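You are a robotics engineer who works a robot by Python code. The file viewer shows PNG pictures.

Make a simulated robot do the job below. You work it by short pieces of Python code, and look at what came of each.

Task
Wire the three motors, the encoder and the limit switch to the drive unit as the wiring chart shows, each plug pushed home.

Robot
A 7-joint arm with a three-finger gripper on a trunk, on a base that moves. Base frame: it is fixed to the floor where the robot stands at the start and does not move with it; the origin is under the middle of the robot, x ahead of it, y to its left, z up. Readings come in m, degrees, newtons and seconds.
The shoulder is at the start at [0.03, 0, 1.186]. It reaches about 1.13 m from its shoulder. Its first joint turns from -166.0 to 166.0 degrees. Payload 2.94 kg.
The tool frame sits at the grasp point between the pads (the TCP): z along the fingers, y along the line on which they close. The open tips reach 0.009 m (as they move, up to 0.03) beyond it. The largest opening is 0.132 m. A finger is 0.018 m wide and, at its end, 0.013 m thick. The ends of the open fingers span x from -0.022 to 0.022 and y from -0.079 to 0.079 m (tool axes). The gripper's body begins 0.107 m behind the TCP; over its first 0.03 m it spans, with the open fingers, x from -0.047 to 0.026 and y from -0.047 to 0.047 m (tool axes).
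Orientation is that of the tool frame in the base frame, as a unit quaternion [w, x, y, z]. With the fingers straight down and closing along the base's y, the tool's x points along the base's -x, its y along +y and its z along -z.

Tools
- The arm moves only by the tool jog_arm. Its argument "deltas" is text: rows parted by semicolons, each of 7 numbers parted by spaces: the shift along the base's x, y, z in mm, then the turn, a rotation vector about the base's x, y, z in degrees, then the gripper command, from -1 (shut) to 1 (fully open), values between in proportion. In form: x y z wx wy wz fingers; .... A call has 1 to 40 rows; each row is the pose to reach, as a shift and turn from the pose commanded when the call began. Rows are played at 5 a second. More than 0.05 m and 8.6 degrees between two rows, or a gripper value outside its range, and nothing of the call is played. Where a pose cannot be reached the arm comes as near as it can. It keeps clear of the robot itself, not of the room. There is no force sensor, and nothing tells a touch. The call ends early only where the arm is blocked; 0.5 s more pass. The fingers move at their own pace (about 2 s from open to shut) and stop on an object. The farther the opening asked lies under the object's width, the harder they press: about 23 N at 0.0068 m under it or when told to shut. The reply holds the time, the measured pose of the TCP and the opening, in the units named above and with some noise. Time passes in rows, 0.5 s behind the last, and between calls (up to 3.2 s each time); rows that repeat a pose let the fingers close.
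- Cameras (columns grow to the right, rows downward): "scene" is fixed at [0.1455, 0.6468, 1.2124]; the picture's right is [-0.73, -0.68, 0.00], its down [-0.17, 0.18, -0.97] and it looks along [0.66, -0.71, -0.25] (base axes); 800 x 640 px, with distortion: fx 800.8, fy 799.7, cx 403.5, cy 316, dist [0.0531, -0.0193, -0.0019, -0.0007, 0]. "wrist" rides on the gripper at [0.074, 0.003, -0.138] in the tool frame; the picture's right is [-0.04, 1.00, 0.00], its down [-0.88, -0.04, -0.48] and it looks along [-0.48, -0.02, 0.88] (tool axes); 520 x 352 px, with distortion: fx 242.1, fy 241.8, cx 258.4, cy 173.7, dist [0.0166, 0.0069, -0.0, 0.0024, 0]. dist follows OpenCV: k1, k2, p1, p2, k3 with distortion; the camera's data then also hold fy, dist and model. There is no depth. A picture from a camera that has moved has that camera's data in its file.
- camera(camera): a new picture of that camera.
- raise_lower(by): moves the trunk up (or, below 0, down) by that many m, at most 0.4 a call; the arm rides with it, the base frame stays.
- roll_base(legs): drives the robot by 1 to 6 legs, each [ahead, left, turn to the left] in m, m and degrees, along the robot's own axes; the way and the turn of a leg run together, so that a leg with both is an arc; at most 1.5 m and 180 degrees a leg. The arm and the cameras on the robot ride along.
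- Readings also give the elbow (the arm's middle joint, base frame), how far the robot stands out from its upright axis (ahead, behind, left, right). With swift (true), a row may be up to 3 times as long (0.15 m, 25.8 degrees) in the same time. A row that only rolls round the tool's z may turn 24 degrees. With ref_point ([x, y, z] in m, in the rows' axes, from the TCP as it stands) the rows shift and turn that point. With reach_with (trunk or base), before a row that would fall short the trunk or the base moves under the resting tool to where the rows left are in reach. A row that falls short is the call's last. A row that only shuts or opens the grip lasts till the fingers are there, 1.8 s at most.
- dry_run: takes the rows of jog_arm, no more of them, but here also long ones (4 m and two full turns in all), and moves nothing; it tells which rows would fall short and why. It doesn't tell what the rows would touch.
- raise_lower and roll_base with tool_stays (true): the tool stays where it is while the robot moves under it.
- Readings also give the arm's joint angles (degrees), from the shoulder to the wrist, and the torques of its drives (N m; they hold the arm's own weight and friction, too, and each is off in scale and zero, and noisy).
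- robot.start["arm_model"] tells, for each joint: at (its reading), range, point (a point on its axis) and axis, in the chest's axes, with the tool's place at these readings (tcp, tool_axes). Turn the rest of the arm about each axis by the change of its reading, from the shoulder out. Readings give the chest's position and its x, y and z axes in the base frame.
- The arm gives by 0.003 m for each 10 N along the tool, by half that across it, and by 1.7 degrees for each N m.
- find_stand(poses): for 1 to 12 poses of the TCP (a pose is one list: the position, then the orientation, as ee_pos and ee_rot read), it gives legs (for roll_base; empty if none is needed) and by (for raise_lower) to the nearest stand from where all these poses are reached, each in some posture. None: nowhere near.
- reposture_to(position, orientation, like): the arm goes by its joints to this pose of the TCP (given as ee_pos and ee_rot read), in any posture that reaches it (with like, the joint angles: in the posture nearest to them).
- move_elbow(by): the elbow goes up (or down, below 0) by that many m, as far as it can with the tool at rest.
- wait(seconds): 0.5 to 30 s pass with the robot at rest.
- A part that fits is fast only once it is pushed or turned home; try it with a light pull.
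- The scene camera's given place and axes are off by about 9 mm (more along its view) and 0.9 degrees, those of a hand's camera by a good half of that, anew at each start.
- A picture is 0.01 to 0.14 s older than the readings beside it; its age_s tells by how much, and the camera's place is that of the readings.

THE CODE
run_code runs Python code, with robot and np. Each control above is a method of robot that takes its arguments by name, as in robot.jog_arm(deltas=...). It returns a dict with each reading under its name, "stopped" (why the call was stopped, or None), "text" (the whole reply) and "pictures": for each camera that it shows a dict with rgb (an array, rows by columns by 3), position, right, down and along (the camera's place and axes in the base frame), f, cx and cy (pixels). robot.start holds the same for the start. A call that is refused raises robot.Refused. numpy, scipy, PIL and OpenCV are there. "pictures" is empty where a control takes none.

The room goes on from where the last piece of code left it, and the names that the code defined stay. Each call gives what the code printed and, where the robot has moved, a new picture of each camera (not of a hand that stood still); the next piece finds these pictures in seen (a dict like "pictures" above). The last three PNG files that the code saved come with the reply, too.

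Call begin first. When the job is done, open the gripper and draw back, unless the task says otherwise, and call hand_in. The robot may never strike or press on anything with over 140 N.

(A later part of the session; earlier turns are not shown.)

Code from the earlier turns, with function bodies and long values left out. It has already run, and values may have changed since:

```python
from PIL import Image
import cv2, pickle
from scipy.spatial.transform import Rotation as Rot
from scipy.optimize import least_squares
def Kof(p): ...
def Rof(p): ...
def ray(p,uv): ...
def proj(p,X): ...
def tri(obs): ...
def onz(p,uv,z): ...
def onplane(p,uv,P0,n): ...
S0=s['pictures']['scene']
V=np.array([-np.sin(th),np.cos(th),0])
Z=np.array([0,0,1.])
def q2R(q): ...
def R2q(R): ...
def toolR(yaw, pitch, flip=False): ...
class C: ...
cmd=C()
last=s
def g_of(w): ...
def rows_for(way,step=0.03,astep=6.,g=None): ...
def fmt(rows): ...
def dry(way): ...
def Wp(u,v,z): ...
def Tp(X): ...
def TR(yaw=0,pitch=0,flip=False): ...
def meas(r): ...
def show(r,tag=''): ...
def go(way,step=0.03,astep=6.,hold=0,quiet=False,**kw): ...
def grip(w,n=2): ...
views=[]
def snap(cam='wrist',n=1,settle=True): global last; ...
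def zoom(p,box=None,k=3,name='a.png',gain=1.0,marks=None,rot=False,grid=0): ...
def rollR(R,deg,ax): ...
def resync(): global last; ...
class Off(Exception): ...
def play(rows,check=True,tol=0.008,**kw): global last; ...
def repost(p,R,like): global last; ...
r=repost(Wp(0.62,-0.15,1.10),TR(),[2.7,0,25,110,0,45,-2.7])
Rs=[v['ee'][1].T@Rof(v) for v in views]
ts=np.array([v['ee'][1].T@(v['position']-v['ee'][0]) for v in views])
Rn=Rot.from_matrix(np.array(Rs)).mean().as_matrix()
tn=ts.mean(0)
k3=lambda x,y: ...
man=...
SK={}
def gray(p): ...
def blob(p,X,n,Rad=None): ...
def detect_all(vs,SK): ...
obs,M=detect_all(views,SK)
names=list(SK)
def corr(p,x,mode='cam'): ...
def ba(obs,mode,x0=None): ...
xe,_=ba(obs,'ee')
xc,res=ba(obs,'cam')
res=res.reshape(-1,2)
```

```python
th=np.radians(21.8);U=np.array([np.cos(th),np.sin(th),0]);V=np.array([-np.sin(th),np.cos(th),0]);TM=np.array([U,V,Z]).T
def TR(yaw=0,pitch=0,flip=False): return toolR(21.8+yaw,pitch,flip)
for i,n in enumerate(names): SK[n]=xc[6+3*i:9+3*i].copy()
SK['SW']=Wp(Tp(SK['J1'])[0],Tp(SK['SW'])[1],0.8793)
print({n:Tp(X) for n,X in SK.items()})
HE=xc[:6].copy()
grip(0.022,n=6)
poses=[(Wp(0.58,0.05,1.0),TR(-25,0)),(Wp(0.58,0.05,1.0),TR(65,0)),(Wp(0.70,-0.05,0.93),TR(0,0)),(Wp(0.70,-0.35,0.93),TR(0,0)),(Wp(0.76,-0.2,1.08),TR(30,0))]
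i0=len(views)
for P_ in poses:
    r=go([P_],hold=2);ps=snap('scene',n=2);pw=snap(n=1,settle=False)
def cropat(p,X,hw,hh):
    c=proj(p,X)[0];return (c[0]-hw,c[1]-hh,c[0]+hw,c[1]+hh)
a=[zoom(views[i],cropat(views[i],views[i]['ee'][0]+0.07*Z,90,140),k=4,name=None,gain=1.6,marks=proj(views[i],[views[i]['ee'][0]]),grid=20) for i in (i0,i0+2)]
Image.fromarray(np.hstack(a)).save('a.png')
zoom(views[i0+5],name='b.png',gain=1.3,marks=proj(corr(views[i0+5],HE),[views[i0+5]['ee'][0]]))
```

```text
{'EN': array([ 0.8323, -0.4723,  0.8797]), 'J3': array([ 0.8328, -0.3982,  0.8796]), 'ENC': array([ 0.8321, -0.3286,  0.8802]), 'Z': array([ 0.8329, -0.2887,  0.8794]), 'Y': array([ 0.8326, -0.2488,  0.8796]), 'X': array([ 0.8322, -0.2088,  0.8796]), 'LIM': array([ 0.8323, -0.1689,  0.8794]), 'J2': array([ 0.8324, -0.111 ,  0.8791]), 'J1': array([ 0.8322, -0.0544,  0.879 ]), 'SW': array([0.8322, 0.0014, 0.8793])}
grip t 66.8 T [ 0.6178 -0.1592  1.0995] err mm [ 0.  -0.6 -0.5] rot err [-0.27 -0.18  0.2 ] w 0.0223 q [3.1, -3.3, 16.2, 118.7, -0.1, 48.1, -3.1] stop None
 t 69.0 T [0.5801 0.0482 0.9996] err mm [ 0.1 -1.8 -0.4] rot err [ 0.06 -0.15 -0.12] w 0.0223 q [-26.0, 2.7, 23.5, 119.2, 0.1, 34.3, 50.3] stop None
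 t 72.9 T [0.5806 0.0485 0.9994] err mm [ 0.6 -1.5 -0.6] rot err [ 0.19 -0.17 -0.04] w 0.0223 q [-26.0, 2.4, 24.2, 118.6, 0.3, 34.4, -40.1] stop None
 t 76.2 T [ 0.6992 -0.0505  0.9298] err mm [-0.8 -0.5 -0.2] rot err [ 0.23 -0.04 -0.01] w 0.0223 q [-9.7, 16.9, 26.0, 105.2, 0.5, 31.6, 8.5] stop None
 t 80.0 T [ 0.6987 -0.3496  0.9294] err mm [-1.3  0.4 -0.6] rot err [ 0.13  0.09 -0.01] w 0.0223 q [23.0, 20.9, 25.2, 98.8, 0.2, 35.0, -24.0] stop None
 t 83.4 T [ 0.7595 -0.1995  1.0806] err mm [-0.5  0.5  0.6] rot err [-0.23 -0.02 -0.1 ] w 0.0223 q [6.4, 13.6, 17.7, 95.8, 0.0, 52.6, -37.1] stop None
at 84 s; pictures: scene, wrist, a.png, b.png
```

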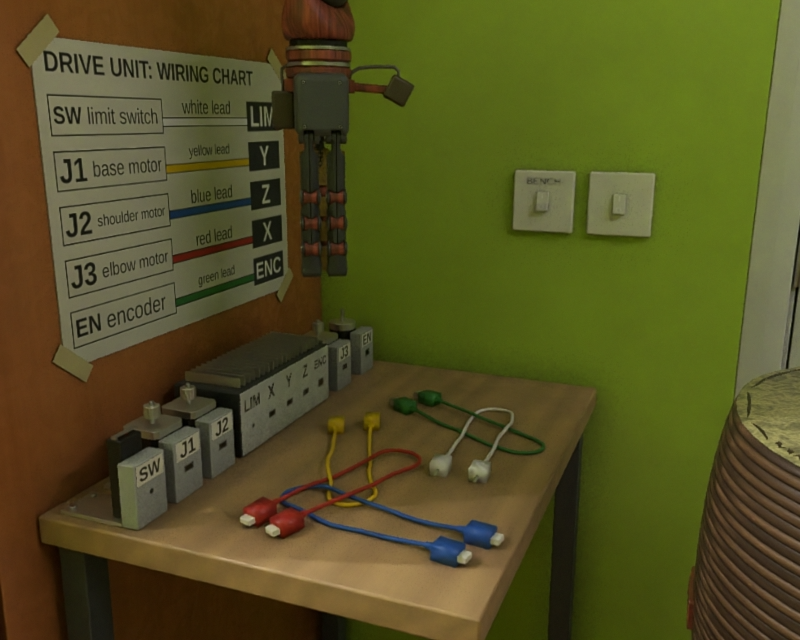

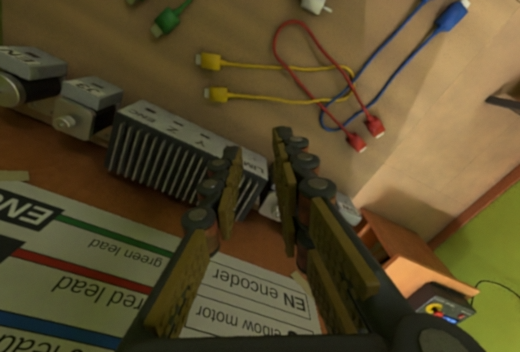

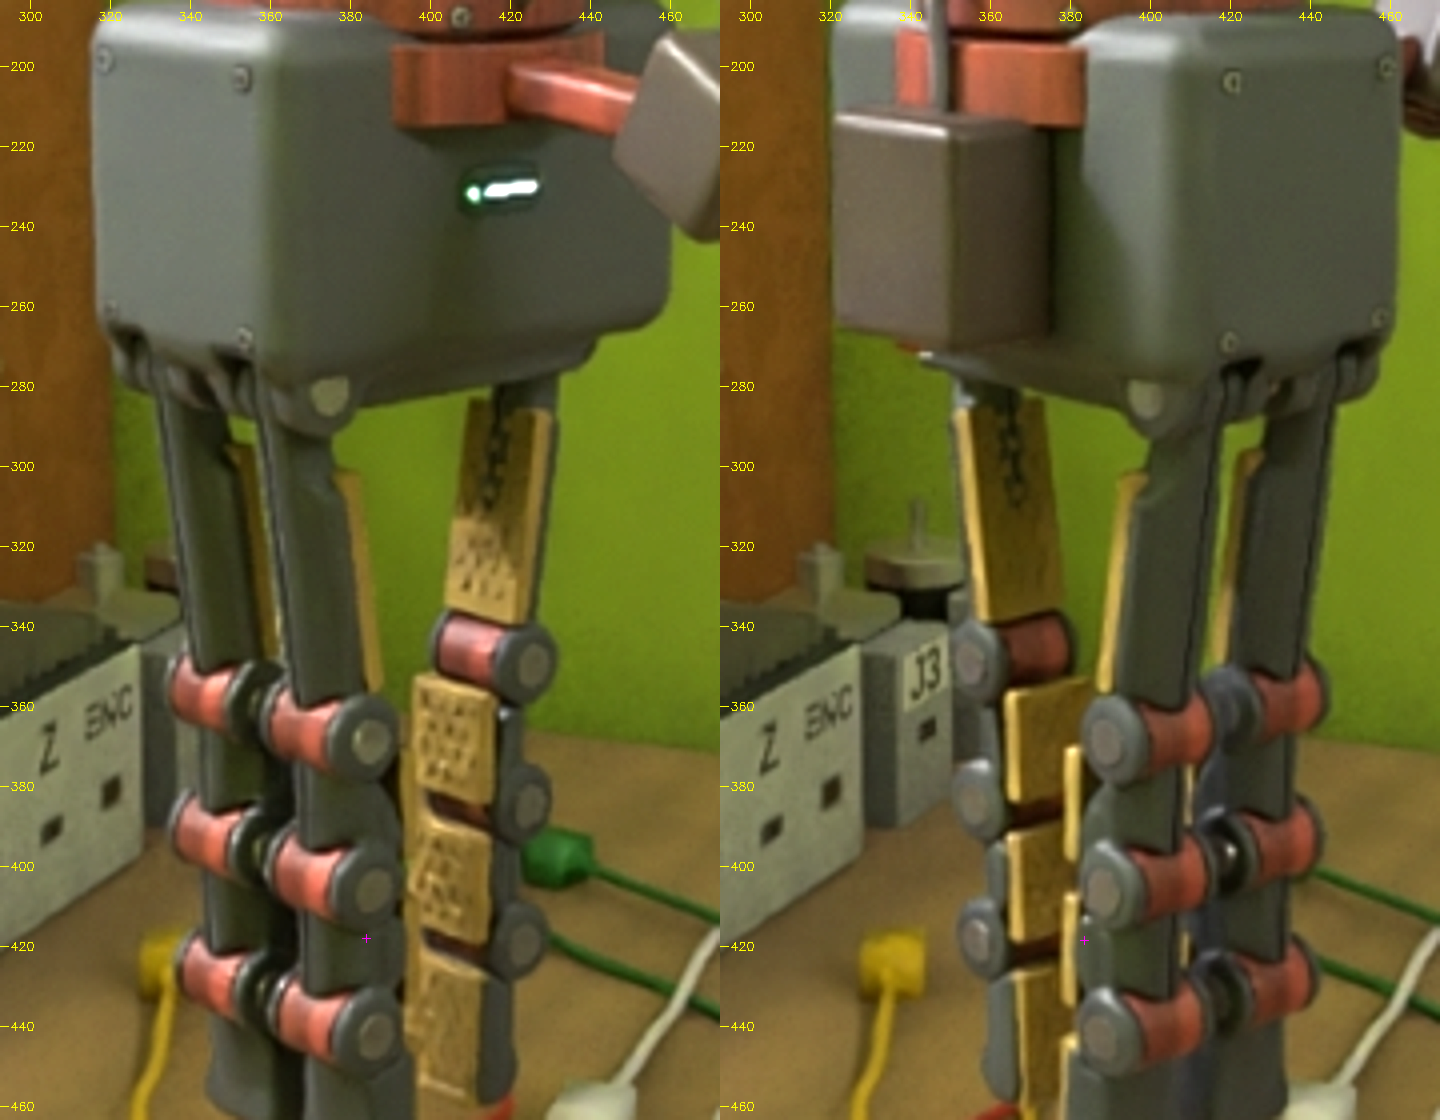

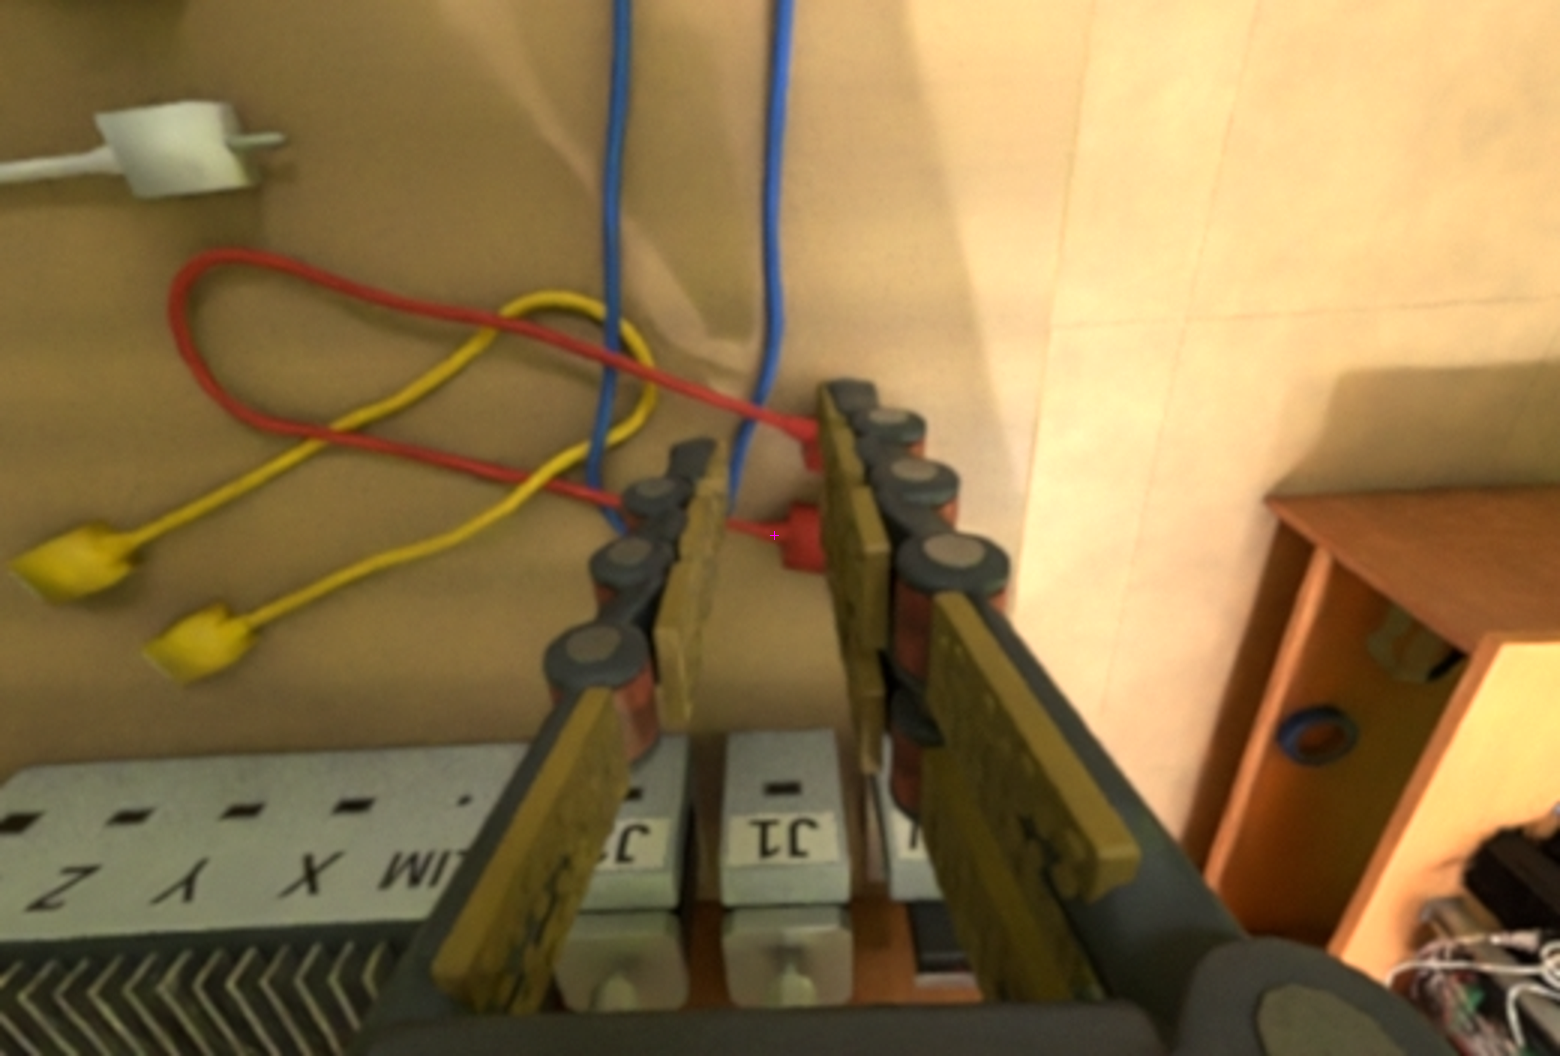

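```python
a=[zoom(views[i],cropat(views[i],views[i]['ee'][0]+0.065*Z,65,125),k=4,name=None,gain=1.6,marks=proj(views[i],[views[i]['ee'][0]]),grid=20) for i in (i0+4,i0+6,i0+8)]
h=min(x.shape[0] for x in a)
Image.fromarray(np.hstack([x[:h] for x in a])).save('a.png')
a=[zoom(views[i],cropat(views[i],views[i]['ee'][0]-0.005*Z,50,60),k=8,name=None,gain=1.6,marks=proj(views[i],[views[i]['ee'][0]]),grid=10) for i in (i0,i0+2)]
Image.fromarray(np.hstack(a)).save('b.png')
print([cropat(views[i],views[i]['ee'][0]+0.065*Z,65,125) for i in (i0+4,i0+6,i0+8)])
print([cropat(views[i],views[i]['ee'][0]-0.005*Z,50,60) for i in (i0,i0+2)])
print([cropat(views[i],views[i]['ee'][0]+0.07*Z,90,140) for i in (i0,i0+2)])
```

```text
[(np.float64(236.23998504524656), np.float64(241.05005665686667), np.float64(366.23998504524656), np.float64(491.0500566568667)), (np.float64(353.1192234061358), np.float64(171.79584923039044), np.float64(483.1192234061358), np.float64(421.79584923039044)), (np.float64(248.2673441323161), np.float64(53.96135927591459), np.float64(378.2673441323161), np.float64(303.96135927591456))]
[(np.float64(334.0664929272157), np.float64(364.6106198624593), np.float64(434.0664929272157), np.float64(484.6106198624593)), (np.float64(333.68139588003976), np.float64(365.1559593673961), np.float64(433.68139588003976), np.float64(485.1559593673961))]
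[(np.float64(293.4426138799963), np.float64(183.8849872287655), np.float64(473.4426138799963), np.float64(463.8849872287655)), (np.float64(293.0449655334321), np.float64(184.40928412592717), np.float64(473.0449655334321), np.float64(464.4092841259272))]
at 84 s; pictures: a.png, b.png
```

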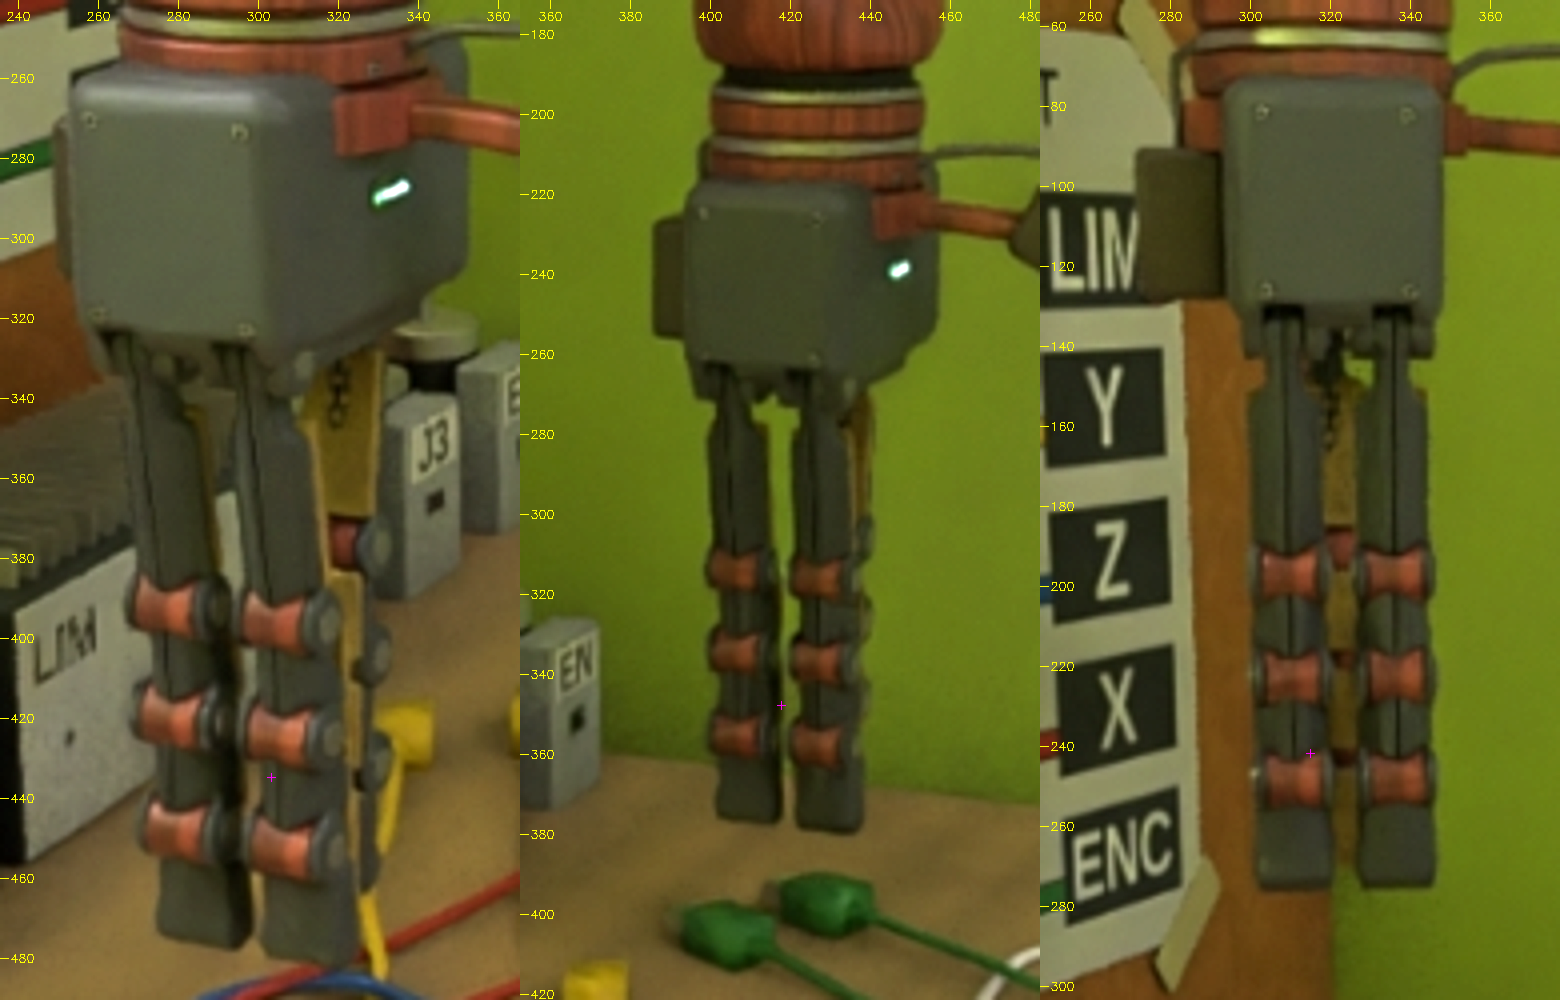

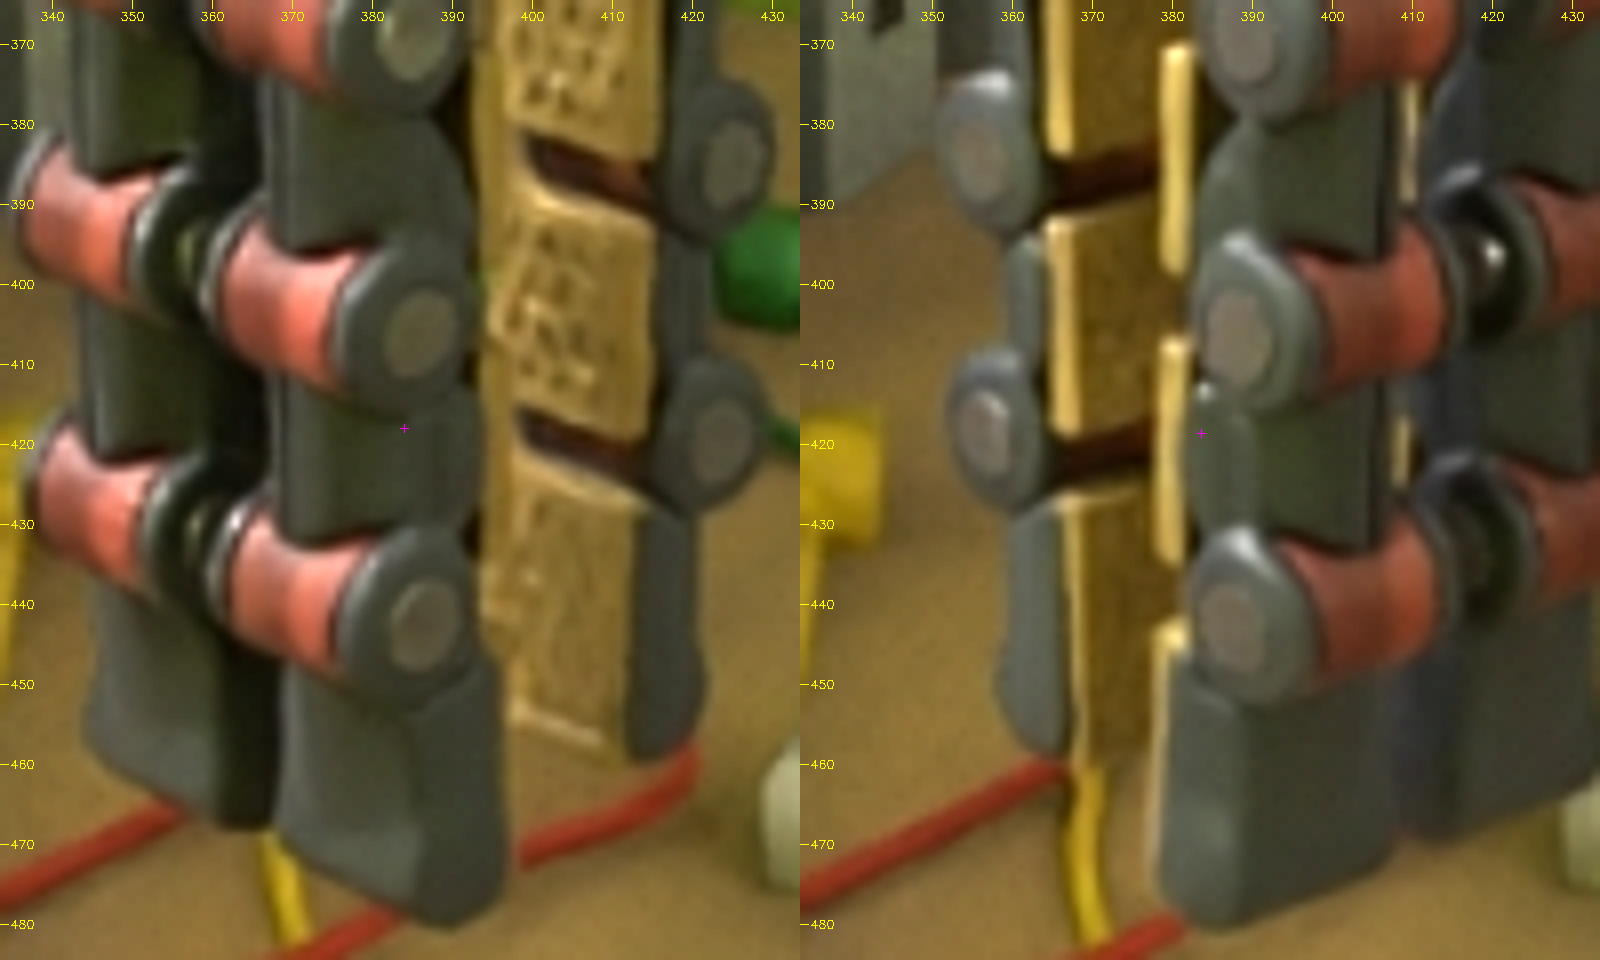

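```python
def zp(x,y,x0,y0,k): return np.array([(x+0.5)/k-0.5+x0,(y+0.5)/k-0.5+y0])
scr={i0:((293,184,0),[(104,59),(241,78),(111,311),(244,338)]),i0+2:((293,184,720),[(1232,82),(1388,67),(1231,342),(1381,318)]),
i0+4:((236,241,0),[(91,119),(240,131),(99,315),(246,329)]),i0+6:((353,172,520),[(704,212),(817,218),(706,351),(816,358)]),i0+8:((248,54,1040),[(1262,111),(1407,115),(1266,289),(1411,292)])}
scr={i:np.array([zp(x-o[2],y,o[0],o[1],4) for x,y in pts]) for i,(o,pts) in scr.items()}
# averaged clear scene picture
Sav=dict(S0);Sav['rgb']=S0['rgb']
sp={'EN':(367,352),'J3':(345,366.5),'ENC':(320.5,382),'Z':(305.5,391.5),'Y':(289.5,401.5),'X':(272,413),'LIM':(253,425),'J2':(222.5,445),'J1':(188.5,466.5),'SW':(151,490.5)}
sobs={}
for n,uv in sp.items():
    X=onplane(S0,uv,SK[n],U); b=blob(S0,X,n); print(n,b['ok'],b['uv'],b['wh']); sobs[n]=b['uv']
wv=[v for v in views if v['cam']=='wrist']
obs,M=detect_all([corr(v,HE) for v in wv],SK)
obs=[o for o in obs if np.linalg.norm(proj(corr(views[o[0]],HE),SK[o[1]])[0]-o[2])<2]
print(len(obs))
ids=sorted(set(o[0] for o in obs))
def toolpose(v):
    R=Rof(v)@Rn.T; return np.array(v['position'])-R@tn,R
def f(x,full=False):
    he,sc,sp_,pl=x[:6],x[6:12],x[12:16],x[16:19]; vs=x[19:29]; pn=x[29:].reshape(-1,6)
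    P={n:Wp(pl[0]+pl[1]*(vs[i]+0.24),vs[i],pl[2]) for i,n in enumerate(names)}
    if full: return P
    cs={i:corr(views[i],he+pn[k]) for k,i in enumerate(ids)}
    r=[(proj(cs[i],P[n])[0]-uv)/0.2 for i,n,uv,_ in obs]
    Sc=corr(S0,sc)
    r+=[(proj(Sc,P[n])[0]-uv)/0.2 for n,uv in sobs.items()]
    a,b,z1,z2=sp_;T=np.array([[-a,b,z1],[a,b,z1],[-a,b,z2],[a,b,z2]])
    for i,uv in scr.items():
        p1,R1=toolpose(views[i+1]);p2,R2=views[i]['ee']
        r.append(((proj(Sc,(p1+p2)/2+T@((R1+R2)/2).T)-uv)/0.7).ravel())
    r.append((pn/np.array([0.0012]*3+[0.0005]*3)).ravel())
    r.append(he/np.array([0.006]*3+[0.003]*3));r.append(sc/np.array([0.01]*3+[0.008]*3))
    return np.concatenate(r)
x=np.r_[HE,np.zeros(6),[0.018,0.047,-0.16,-0.115],[0.8324,0,0.8795],[Tp(SK[n])[1] for n in names],np.zeros(6*len(ids))]
so=least_squares(f,x,x_scale=0.001,loss='soft_l1');x=so.x
sd=np.sqrt(np.diag(np.linalg.inv(so.jac.T@so.jac)))
print('rms',np.sqrt(np.mean(f(x)**2)))
print('HE',np.degrees(x[:3]),x[3:6]*1000,np.degrees(sd[:3]),sd[3:6]*1000);print('SC',np.degrees(x[6:9]),x[9:12]*1000,sd[9:12]*1000);print(x[12:16],sd[12:16],x[16:19],sd[16:19],x[19:29])
pn=x[29:].reshape(-1,6);print(np.degrees(pn[:,:3].std(0)),pn[:,3:].std(0)*1000)
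HE=x[:6].copy();SC=x[6:12].copy();SK=f(x,True)
print(f(x)[2*len(obs):2*len(obs)+60].round(1))
```

```text
EN True [366.7661 351.6968] (np.float64(12.5), np.float64(8.25))
J3 True [344.5187 365.9463] (np.float64(13.75), np.float64(7.0))
ENC True [320.3944 381.5946] (np.float64(13.5), np.float64(9.5))
Z True [305.3637 391.1054] (np.float64(14.0), np.float64(7.0))
Y True [289.1985 401.5587] (np.float64(13.25), np.float64(6.25))
X True [271.7474 412.7634] (np.float64(13.5), np.float64(6.5))
LIM True [252.972  424.9794] (np.float64(4.75), np.float64(4.5))
J2 True [222.3995 444.5534] (np.float64(13.0), np.float64(6.25))
J1 True [188.5978 466.4155] (np.float64(13.75), np.float64(6.0))
SW True [151.1369 490.4838] (np.float64(5.0), np.float64(4.5))
123
rms 0.6009926447849346
HE [ 0.3008 -0.0589  0.2572] [0.9244 0.6223 1.8741] [0.0601 0.0496 0.0473] [0.3773 0.5983 0.5043]
SC [ 0.1474 -0.5703 -0.5628] [ 0.6793 -2.1517  8.4852] [0.4698 1.2824 1.3297]
[ 0.0169  0.0465 -0.1605 -0.1205] [0.0002 0.0002 0.001  0.001 ] [ 0.8327 -0.0001  0.8802] [0.0003 0.0011 0.0007] [-0.4734 -0.3984 -0.3286 -0.2886 -0.2486 -0.2087 -0.1687 -0.1107 -0.0539  0.001 ]
[0.0255 0.0316 0.0227] [0.4154 0.3304 0.4914]
[ 0.1 -0.6 -1.7  1.   0.  -0.6  0.3  0.1  0.3 -0.   0.4  0.1 -0.2 -0.1  0.5  0.  -0.  -0.1  0.   0.1  0.2  0.1  0.3 -0.1 -0.7 -0.7 -0.2  0.2  0.6
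  0.  -0.4  0.2 -0.2  0.8 -0.2  0.2  0.2 -0.5  0.4  0.  -0.1 -1.1  0.  -0.2  0.5  1.4  0.1  1.6 -0.4  1.4 -0.2  1.9 -0.5 -0.5 -0.1 -1.1 -0.1 -0.3
 -0.6 -1. ]
at 84 s; pictures: none, as the robot has not moved
```

```python
def cal(p): return corr(p,SC if p['rgb'].shape[0]==640 else HE)
def rect(p,O,A,B,ar,br,res=0.00025,gain=1.5,tick=0.01):
    a=np.arange(ar[0],ar[1],res*np.sign(ar[1]-ar[0]));b=np.arange(br[0],br[1],res*np.sign(br[1]-br[0]));AA,BB=np.meshgrid(a,b)
    uv=proj(p,np.array(O)+AA.reshape(-1,1)*A+BB.reshape(-1,1)*B).astype(np.float32)
    im=cv2.remap(p['rgb'],uv[:,0].reshape(AA.shape),uv[:,1].reshape(AA.shape),cv2.INTER_CUBIC)
    im=np.clip(im*float(gain),0,255).astype(np.uint8)
    if tick:
        for t in np.arange(np.ceil(min(ar)/tick),max(ar)/tick)*tick:
            X=int(round((t-a[0])/(a[1]-a[0])));cv2.line(im,(X,0),(X,6),(255,255,0),1);cv2.putText(im,'%d'%round(t*1000),(X-12,17),0,0.33,(255,255,0),1)
        for t in np.arange(np.ceil(min(br)/tick),max(br)/tick)*tick:
            Y=int(round((t-b[0])/(b[1]-b[0])));cv2.line(im,(0,Y),(6,Y),(255,255,0),1);cv2.putText(im,'%d'%round(t*1000),(8,Y+4),0,0.33,(255,255,0),1)
    return im
a=[rect(cal(p),Wp(0.8327,0,0),V,Z,(0.03,-0.36),(0.93,0.83)) for p in (S0,views[4],views[3])]
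Image.fromarray(np.vstack(a)).save('a.png')
# fingertips, tool frame
def totool(v,X): 
    return (np.array(X)-v['ee'][0])@v['ee'][1]
for i,o,pts in [(i0+8,(248,54,1040,4),[(1257,888),(1332,888),(1358,887),(1435,886),(1252,775),(1437,775)])]:
    v=views[i]
    for x_,y_ in pts:
        X=onplane(cal(v),zp(x_-o[2],y_,o[0],o[1],o[3]),v['ee'][0]+v['ee'][1][:,1]*0.021,v['ee'][1][:,1]);print(totool(v,X)*1000)
v=views[i0]
for x_,y_ in [(423,623),(720,434),(500,910),(450,930),(395,905),(622,760),(650,760),(705,680),(765,420),(340,640)]:
    for xx in (0.0225,0.009):
        X=onplane(cal(v),zp(x_,y_,334,365,8),v['ee'][0]+v['ee'][1][:,0]*xx,v['ee'][1][:,0]);print((x_,y_),totool(v,X)*1000,end='')
    print()
```

```text
[-22.3565  21.      28.3064]
[-3.3665 21.     28.7293]
[ 3.2557 21.     28.6167]
[22.9575 21.     28.7982]
[-22.8281  21.      -0.7822]
[23.8309 21.      0.0005]
(423, 623) [22.5    23.4994 -0.2913](423, 623) [ 9.     11.2052  7.5014]
(720, 434) [ 22.5    -11.2023  -7.9676](720, 434) [  9.     -24.7694  -0.4565]
(500, 910) [22.5    14.4269 28.6034](500, 910) [ 9.     1.8   37.456]
(450, 930) [22.5    20.2074 28.5803](450, 930) [ 9.      7.7925 37.4321]
(395, 905) [22.5    26.4961 24.2591](395, 905) [ 9.     14.3119 32.9524]
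(622, 760) [22.5     0.1319 19.121 ](622, 760) [  9.     -13.0195  27.6258]
(650, 760) [22.5    -3.2646 20.15  ](650, 760) [  9.     -16.5406  28.6926]
(705, 680) [22.5    -9.8627 14.6019](705, 680) [  9.     -23.3807  22.9409]
(765, 420) [ 22.5    -16.7392  -7.8166](765, 420) [  9.     -30.5094  -0.3   ]
(340, 640) [22.5    32.7294 -1.4311](340, 640) [ 9.     20.7739  6.3197]
at 84 s; pictures: a.png
```

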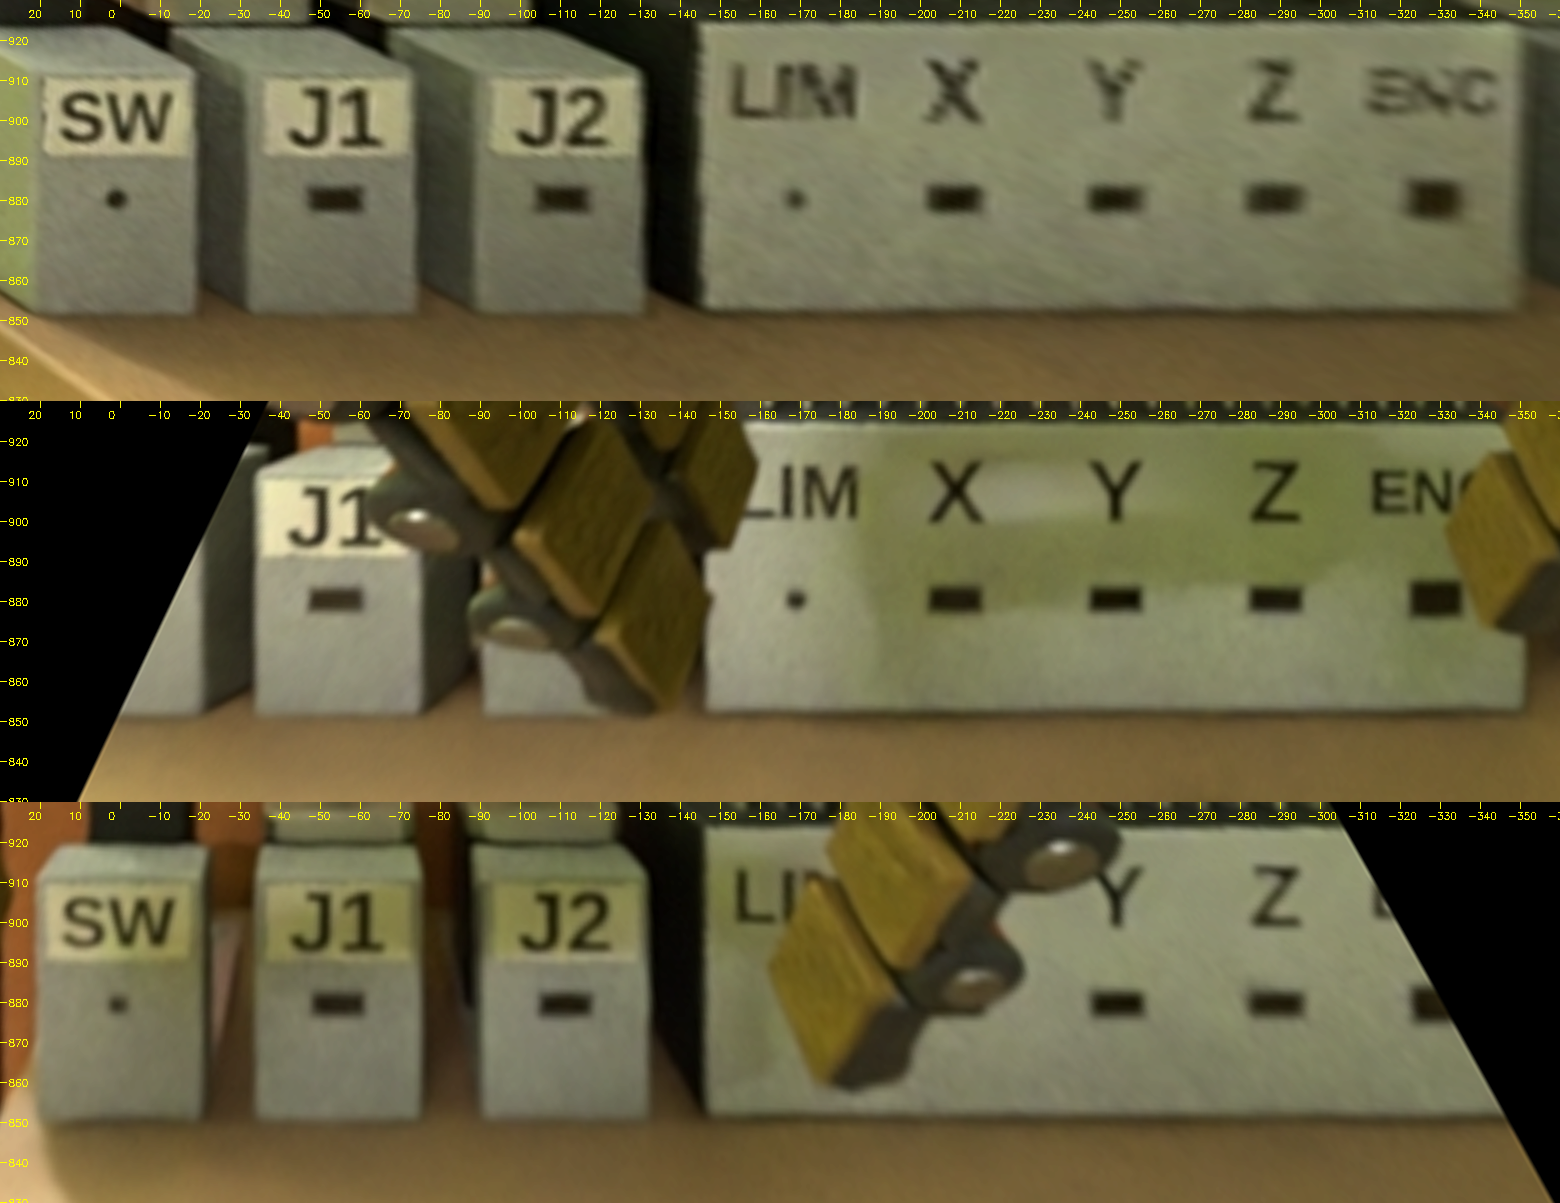

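```python
ZT=0.852
def topmap(p,z=0.861,vr=(0.05,-0.50),ur=(0.85,0.50),res=0.00036,gain=1.4):
    return rect(cal(p),Wp(0,0,z),V,U,vr,ur,res=res,gain=gain,tick=0.02)
r=go([(Wp(0.66,-0.20,1.04),TR(0,-8))]);grip(0.132,n=8)
pa=snap(n=3)
Image.fromarray(topmap(pa)).save('a.png')
Image.fromarray(topmap(S0)).save('b.png')
```

```text
t 85.6 T [ 0.6602 -0.2005  1.0382] err mm [ 0.2 -0.5 -1.8] rot err [-0.12 -0.04 -0.3 ] w 0.0223 q [7.2, 8.4, 21.7, 105.7, -1.4, 51.9, -6.8] stop None
grip t 88.7 T [ 0.6604 -0.2001  1.0384] err mm [ 0.4 -0.1 -1.6] rot err [-0.08 -0.04  0.28] w 0.1322 q [7.1, 8.3, 21.7, 105.8, -1.5, 51.9, -7.1] stop None
at 89 s; pictures: scene, wrist, a.png, b.png
```

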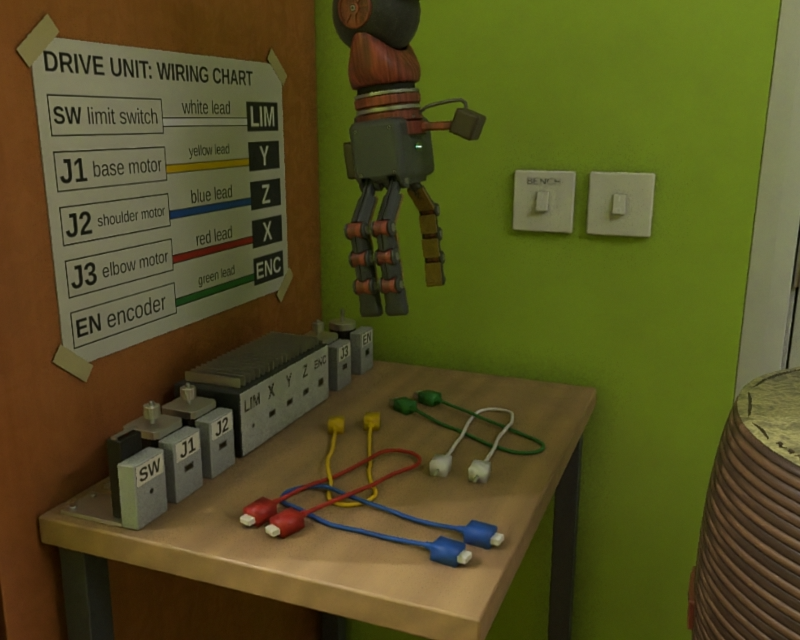

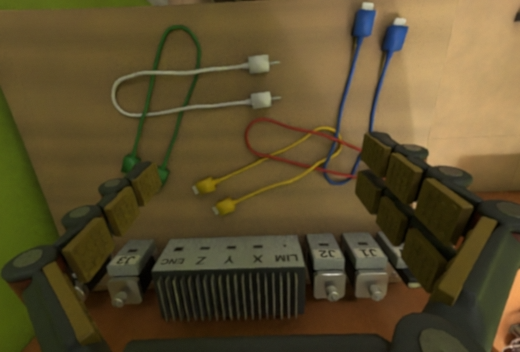

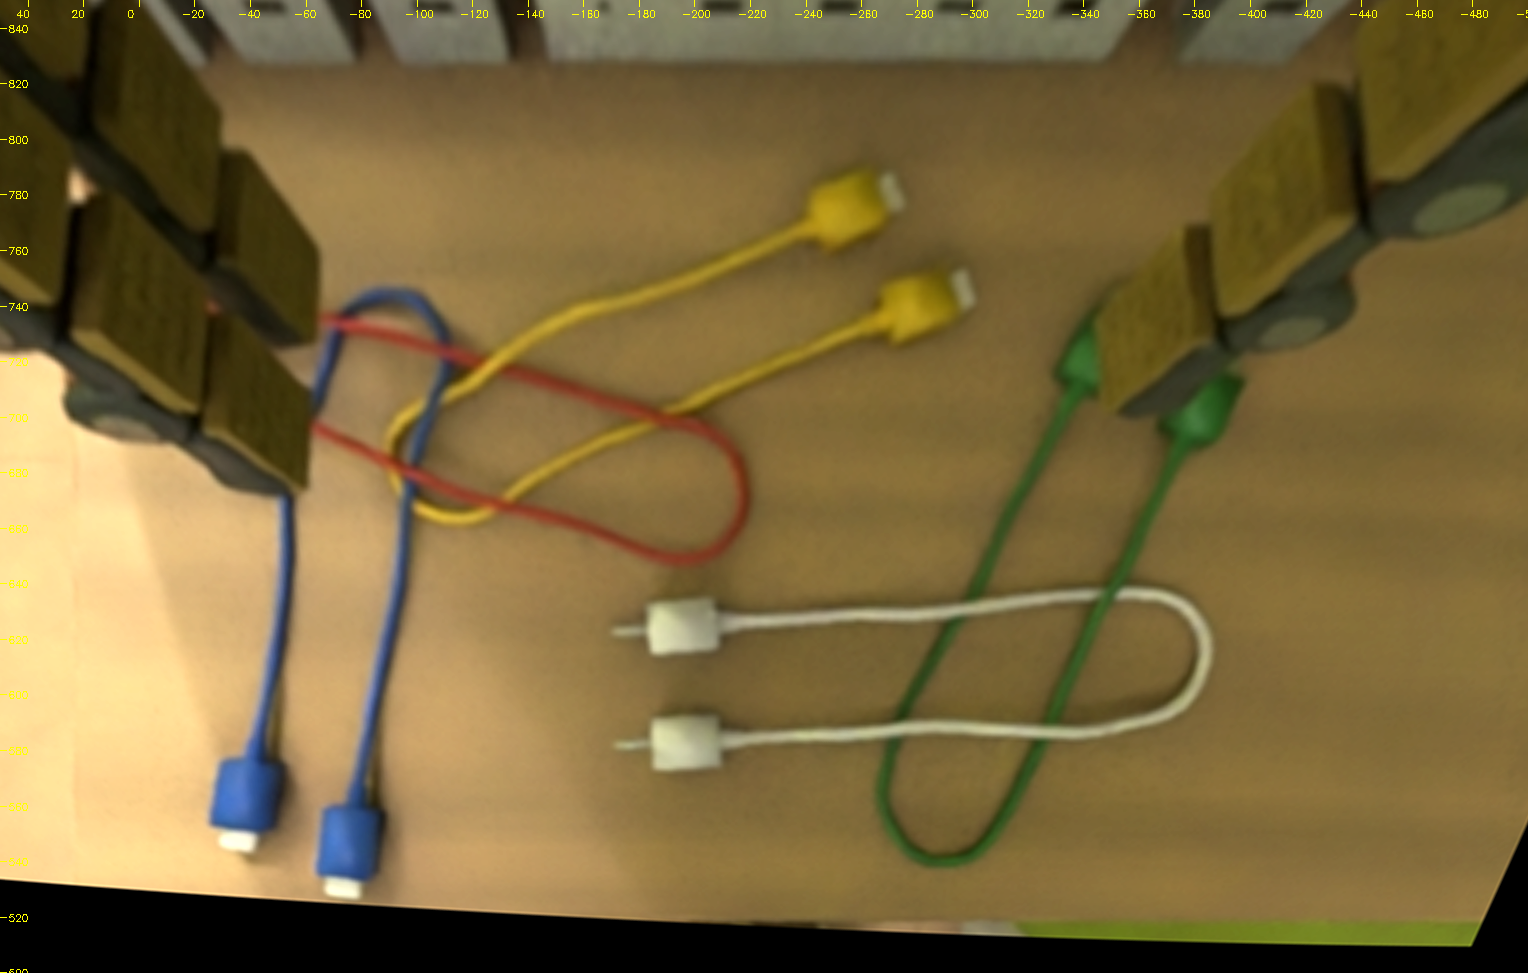

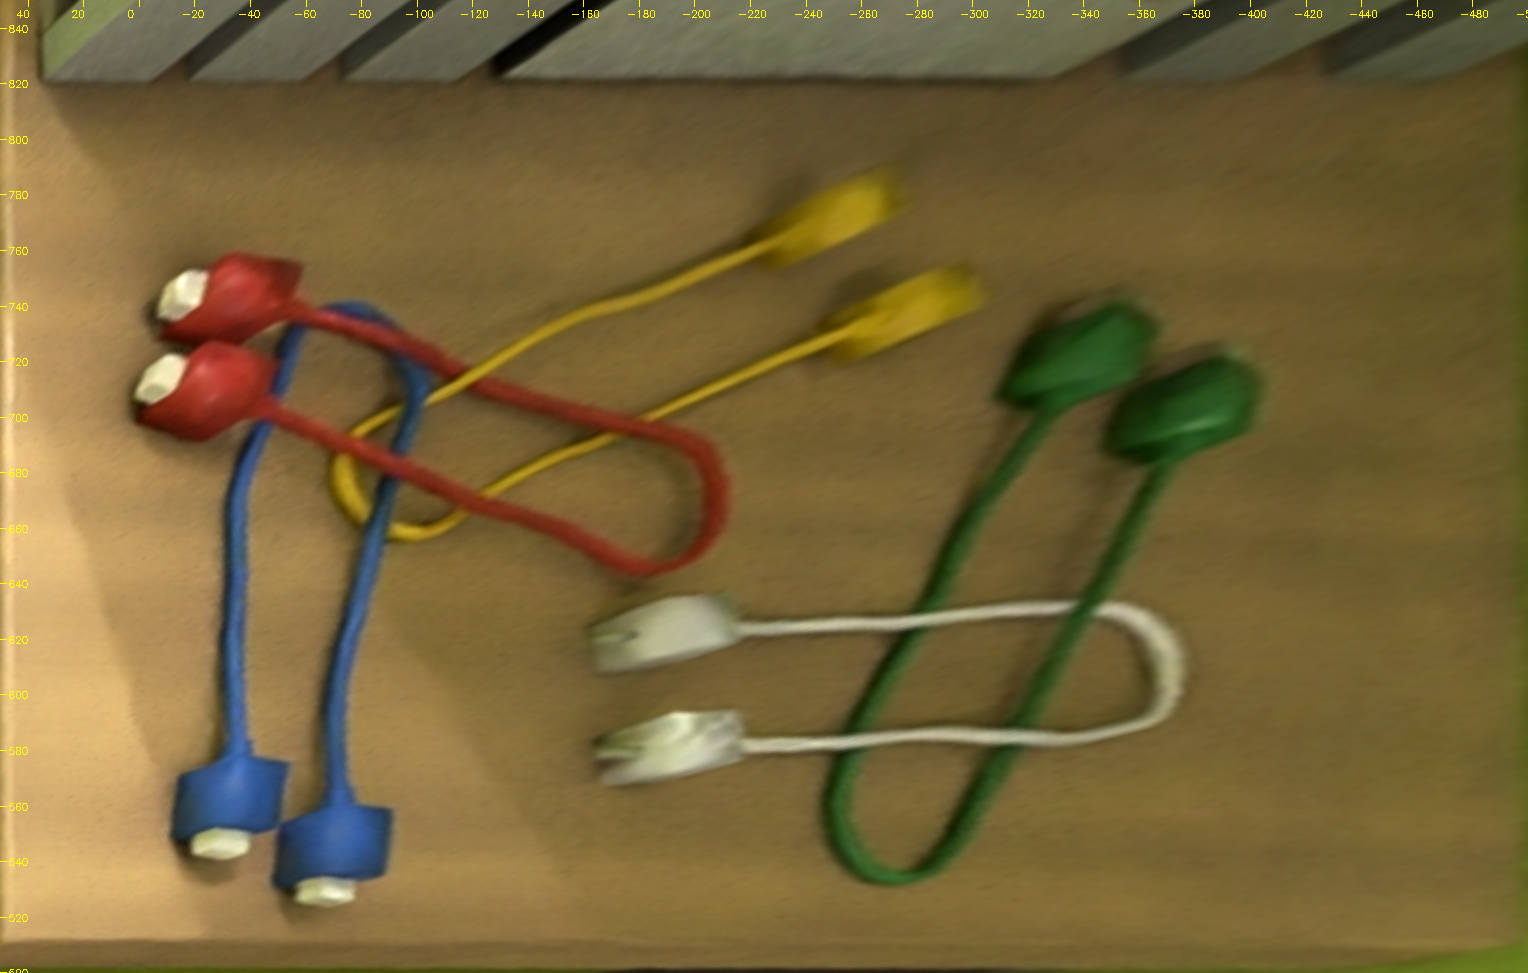

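```python
import itertools
from scipy.ndimage import map_coordinates
def boxpts(x0,x1,w,h): return np.array([[x,y,z] for x in(x0,x1) for y in(-w/2,w/2) for z in(-h/2,h/2)])
def parts(d):
    L,W_,H,n,nw,nh=d
    return [boxpts(-L,0,W_,H),boxpts(0,n,nw,nh),boxpts(-L-0.03,-L,0.0075,0.0075)]
def lab(p):
    if '_lab' not in p or p['_lab'][0] is not p['rgb']:
        p['_lab']=(p['rgb'],cv2.cvtColor(p['rgb'].astype(np.float32)/255,cv2.COLOR_RGB2Lab)*np.array([0.6,1,1],np.float32))
    return p['_lab'][1]
def edges(p,O,R,d,rng=3.0,occl=None,usenose=True,mincon=6):
    ps=parts(d);uvs=[proj(p,O+q@R.T) for q in ps]
    hulls=[cv2.convexHull(u.astype(np.float32),returnPoints=False)[:,0] for u in uvs]
    polys=[u[h].astype(np.float32) for u,h in zip(uvs,hulls)]
    Lb=lab(p);out=[];Hh,Ww=Lb.shape[:2]
    for k in ((0,1) if usenose else (0,)):
        h=hulls[k];cen=polys[k].mean(0)
        for a,b in zip(h,np.roll(h,-1)):
            A,B=uvs[k][a],uvs[k][b];ln=np.linalg.norm(B-A)
            if ln<3.5: continue
            nr=np.array([(B-A)[1],-(B-A)[0]])/ln
            if nr@((A+B)/2-cen)<0: nr=-nr
            for t in np.linspace(1.5/ln,1-1.5/ln,max(1,int((ln-3)/1.5)+1)):
                c=A+(B-A)*t
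                if not(rng+2<c[0]<Ww-rng-3 and rng+2<c[1]<Hh-rng-3): continue
                if any(cv2.pointPolygonTest(polys[j],(float(c[0]),float(c[1])),True)>-1.5 for j in range(3) if j!=k): continue
                if occl is not None and occl[int(c[1]),int(c[0])]: continue
                ss=np.arange(-rng-0.75,rng+0.76,0.25);xy=c+ss[:,None]*nr
                pr=np.array([map_coordinates(Lb[:,:,ch],[xy[:,1],xy[:,0]],order=1) for ch in range(3)]).T
                g=np.linalg.norm(pr[6:]-pr[:-6],axis=1);sm=ss[3:-3]
                i=np.argmax(g*np.exp(-0.5*(sm/(1.3*rng))**2))
                if g[i]<mincon or i==0 or i==len(g)-1: continue
                w=np.clip(g-0.6*g[i],0,None)*(abs(sm-sm[i])<1.5)
                out.append((k,a,b,c+nr*(w@sm/w.sum()),min(1,g[i]/15)))
    return out
def edgeres(p,O,R,d,E):
    if not E: return np.zeros(0)
    ps=parts(d);uv=proj(p,O+np.vstack(ps[:2])@R.T)
    A=uv[[8*e[0]+e[1] for e in E]];B=uv[[8*e[0]+e[2] for e in E]];Pn=np.array([e[3] for e in E]);w=np.array([e[4] for e in E])
    D=B-A;D/=np.linalg.norm(D,axis=1)[:,None]
    return w*(D[:,0]*(Pn-A)[:,1]-D[:,1]*(Pn-A)[:,0])
def drawplug(b,p,O,R,d,box,k,E=None):
    x0,y0=int(round(box[0])),int(round(box[1]))
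    f=lambda q:(int(round(((q[0]-x0+0.5)*k-0.5)*16)),int(round(((q[1]-y0+0.5)*k-0.5)*16)))
    for q,col in zip(parts(d)[:2],((255,255,255),(0,255,255))):
        uv=proj(p,O+q@R.T)
        for i in range(8):
            for m in (1,2,4):
                if not i&m: cv2.line(b,f(uv[i]),f(uv[i|m]),col,1,cv2.LINE_AA,4)
    for e in (E or []): cv2.circle(b,f(e[3]),20,(255,0,255),-1,cv2.LINE_AA,4)
    return b
def plugR(yaw,pitch=0,roll=0): return TM@Rot.from_euler('ZYX',[yaw,pitch,roll],degrees=True).as_matrix()
# finger masks of the open hand, by hand
def fingermask_open():
    m=np.zeros((352,520),np.uint8)
    for poly in ([(165,155),(130,158),(90,185),(55,212),(0,245),(0,352),(110,352),(120,250),(168,190)],[(355,127),(390,127),(435,145),(480,170),(520,195),(520,352),(380,352),(400,262),(350,200)]):
        cv2.fillPoly(m,[np.array(poly)],1)
    m[328:]=1;return m
MO=fingermask_open()
DIM={'usb':np.array([24,20,16,7,12,4.5])/1000,'rj':np.array([24,18,18,9,12,8])/1000,'jack':np.array([24,18,18,12,3.5,3.5])/1000}
KIND={'red':'usb','blue':'usb','yellow':'usb','green':'rj','white':'jack'}
PL={'yellow1':[0.780,-0.267,-69],'yellow2':[0.745,-0.292,-69],'red1':[0.743,-0.021,103-25],'red2':[0.713,-0.012,66],'blue1':[0.553,-0.036,172],'blue2':[0.535,-0.074,172],
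'white1':[0.623,-0.184,93],'white2':[0.582,-0.185,93],'green1':[0.733,-0.348,-26],'green2':[0.714,-0.385,-26]}
good=[cal(v) for v in views if v['cam']=='wrist' and v['w']>0.13]+[cal(S0)]
def fit_table(keys,vs,fitdim=False,iters=(4,3,2,1.5,1.5),pic=None):
    kind=KIND[keys[0][:-1]];d=DIM[kind].copy();x=np.concatenate([PL[k] for k in keys]+[d,[ZT]])
    def unp(x,i):
        dd=x[-7:-1] if fitdim else d; zt=x[-1] if fitdim else ZT
        return Wp(x[3*i],x[3*i+1],zt+dd[2]/2),plugR(x[3*i+2]),dd
    for rng in iters:
        Es=[]
        for i in range(len(keys)):
            for v in vs:
                O,R,dd=unp(x,i)
                if (O-v['position'])@v['along']<0.05: continue
                c=proj(v,O)[0]
                if not(0<c[0]<v['rgb'].shape[1] and 0<c[1]<v['rgb'].shape[0]): continue
                E=edges(v,O,R,dd,rng,MO if (v['rgb'].shape[0]==352 and v['w']>0.13) else None)
                if len(E)>8: Es.append((i,v,E))
        x_0=x.copy()
        def ff(x): return np.concatenate([edgeres(v,*unp(x,i),E) for i,v,E in Es]+[(x[-7:]-x_0[-7:])*100])
        so=least_squares(ff,x,loss='soft_l1',f_scale=0.4,x_scale=np.r_[np.tile([0.001,0.001,2],len(keys)),[0.001]*7]);x=so.x
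    for i,k in enumerate(keys): PL[k]=list(x[3*i:3*i+3]);print(k,x[3*i:3*i+3])
    print('dims',x[-7:-1]*1000,'zt',x[-1],'rms',np.sqrt(np.mean(ff(x)**2)))
    if fitdim: DIM[kind]=x[-7:-1].copy()
    if pic:
        T=[]
        for i,v,E in sorted(Es,key=lambda e:-len(e[2]))[:24]:
            O,R,dd=unp(x,i);bx=cropat(v,O-R[:,0]*0.008,32,32);bx=[int(round(t)) for t in bx[:2]];bx=bx+[bx[0]+64,bx[1]+64]
            T.append(drawplug(zoom(v,bx,4,None,1.4),v,O,R,dd,bx,4,E))
        while len(T)%6: T.append(np.zeros_like(T[0]))
        Image.fromarray(np.vstack([np.hstack(T[j:j+6]) for j in range(0,len(T),6)])).save(pic)
fit_table(['yellow1','yellow2','red1','red2','blue1','blue2'],good,True,pic='a.png')
fit_table(['green1','green2'],good,True,pic='b.png')
fit_table(['white1','white2'],good,True,pic='c.png')
```

```text
yellow1 [  0.7794  -0.2661 -67.0977]
yellow2 [  0.7445  -0.2922 -70.4385]
red1 [ 0.7461 -0.0251 75.3438]
red2 [ 0.7147 -0.0171 66.4873]
blue1 [  0.5516  -0.035  170.0321]
blue2 [  0.5343  -0.0731 172.55  ]
dims [23.9311 17.1797 13.9352  7.4873 12.1349  4.3396] zt 0.8509141361532604 rms 0.35008603048061615
green1 [  0.7332  -0.3505 -26.7778]
green2 [  0.7146  -0.3876 -24.1799]
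dims [23.458  17.7178 13.7741  2.316  10.9811  6.2473] zt 0.8511500577678759 rms 0.2653025035037594
white1 [ 0.6234 -0.1836 94.3185]
white2 [ 0.5817 -0.1847 92.5855]
dims [23.987  18.1653 10.0521 14.1747  3.113  -3.0467] zt 0.8549520150112381 rms 0.2641889336812449
at 89 s; pictures: a.png, b.png, c.png
```

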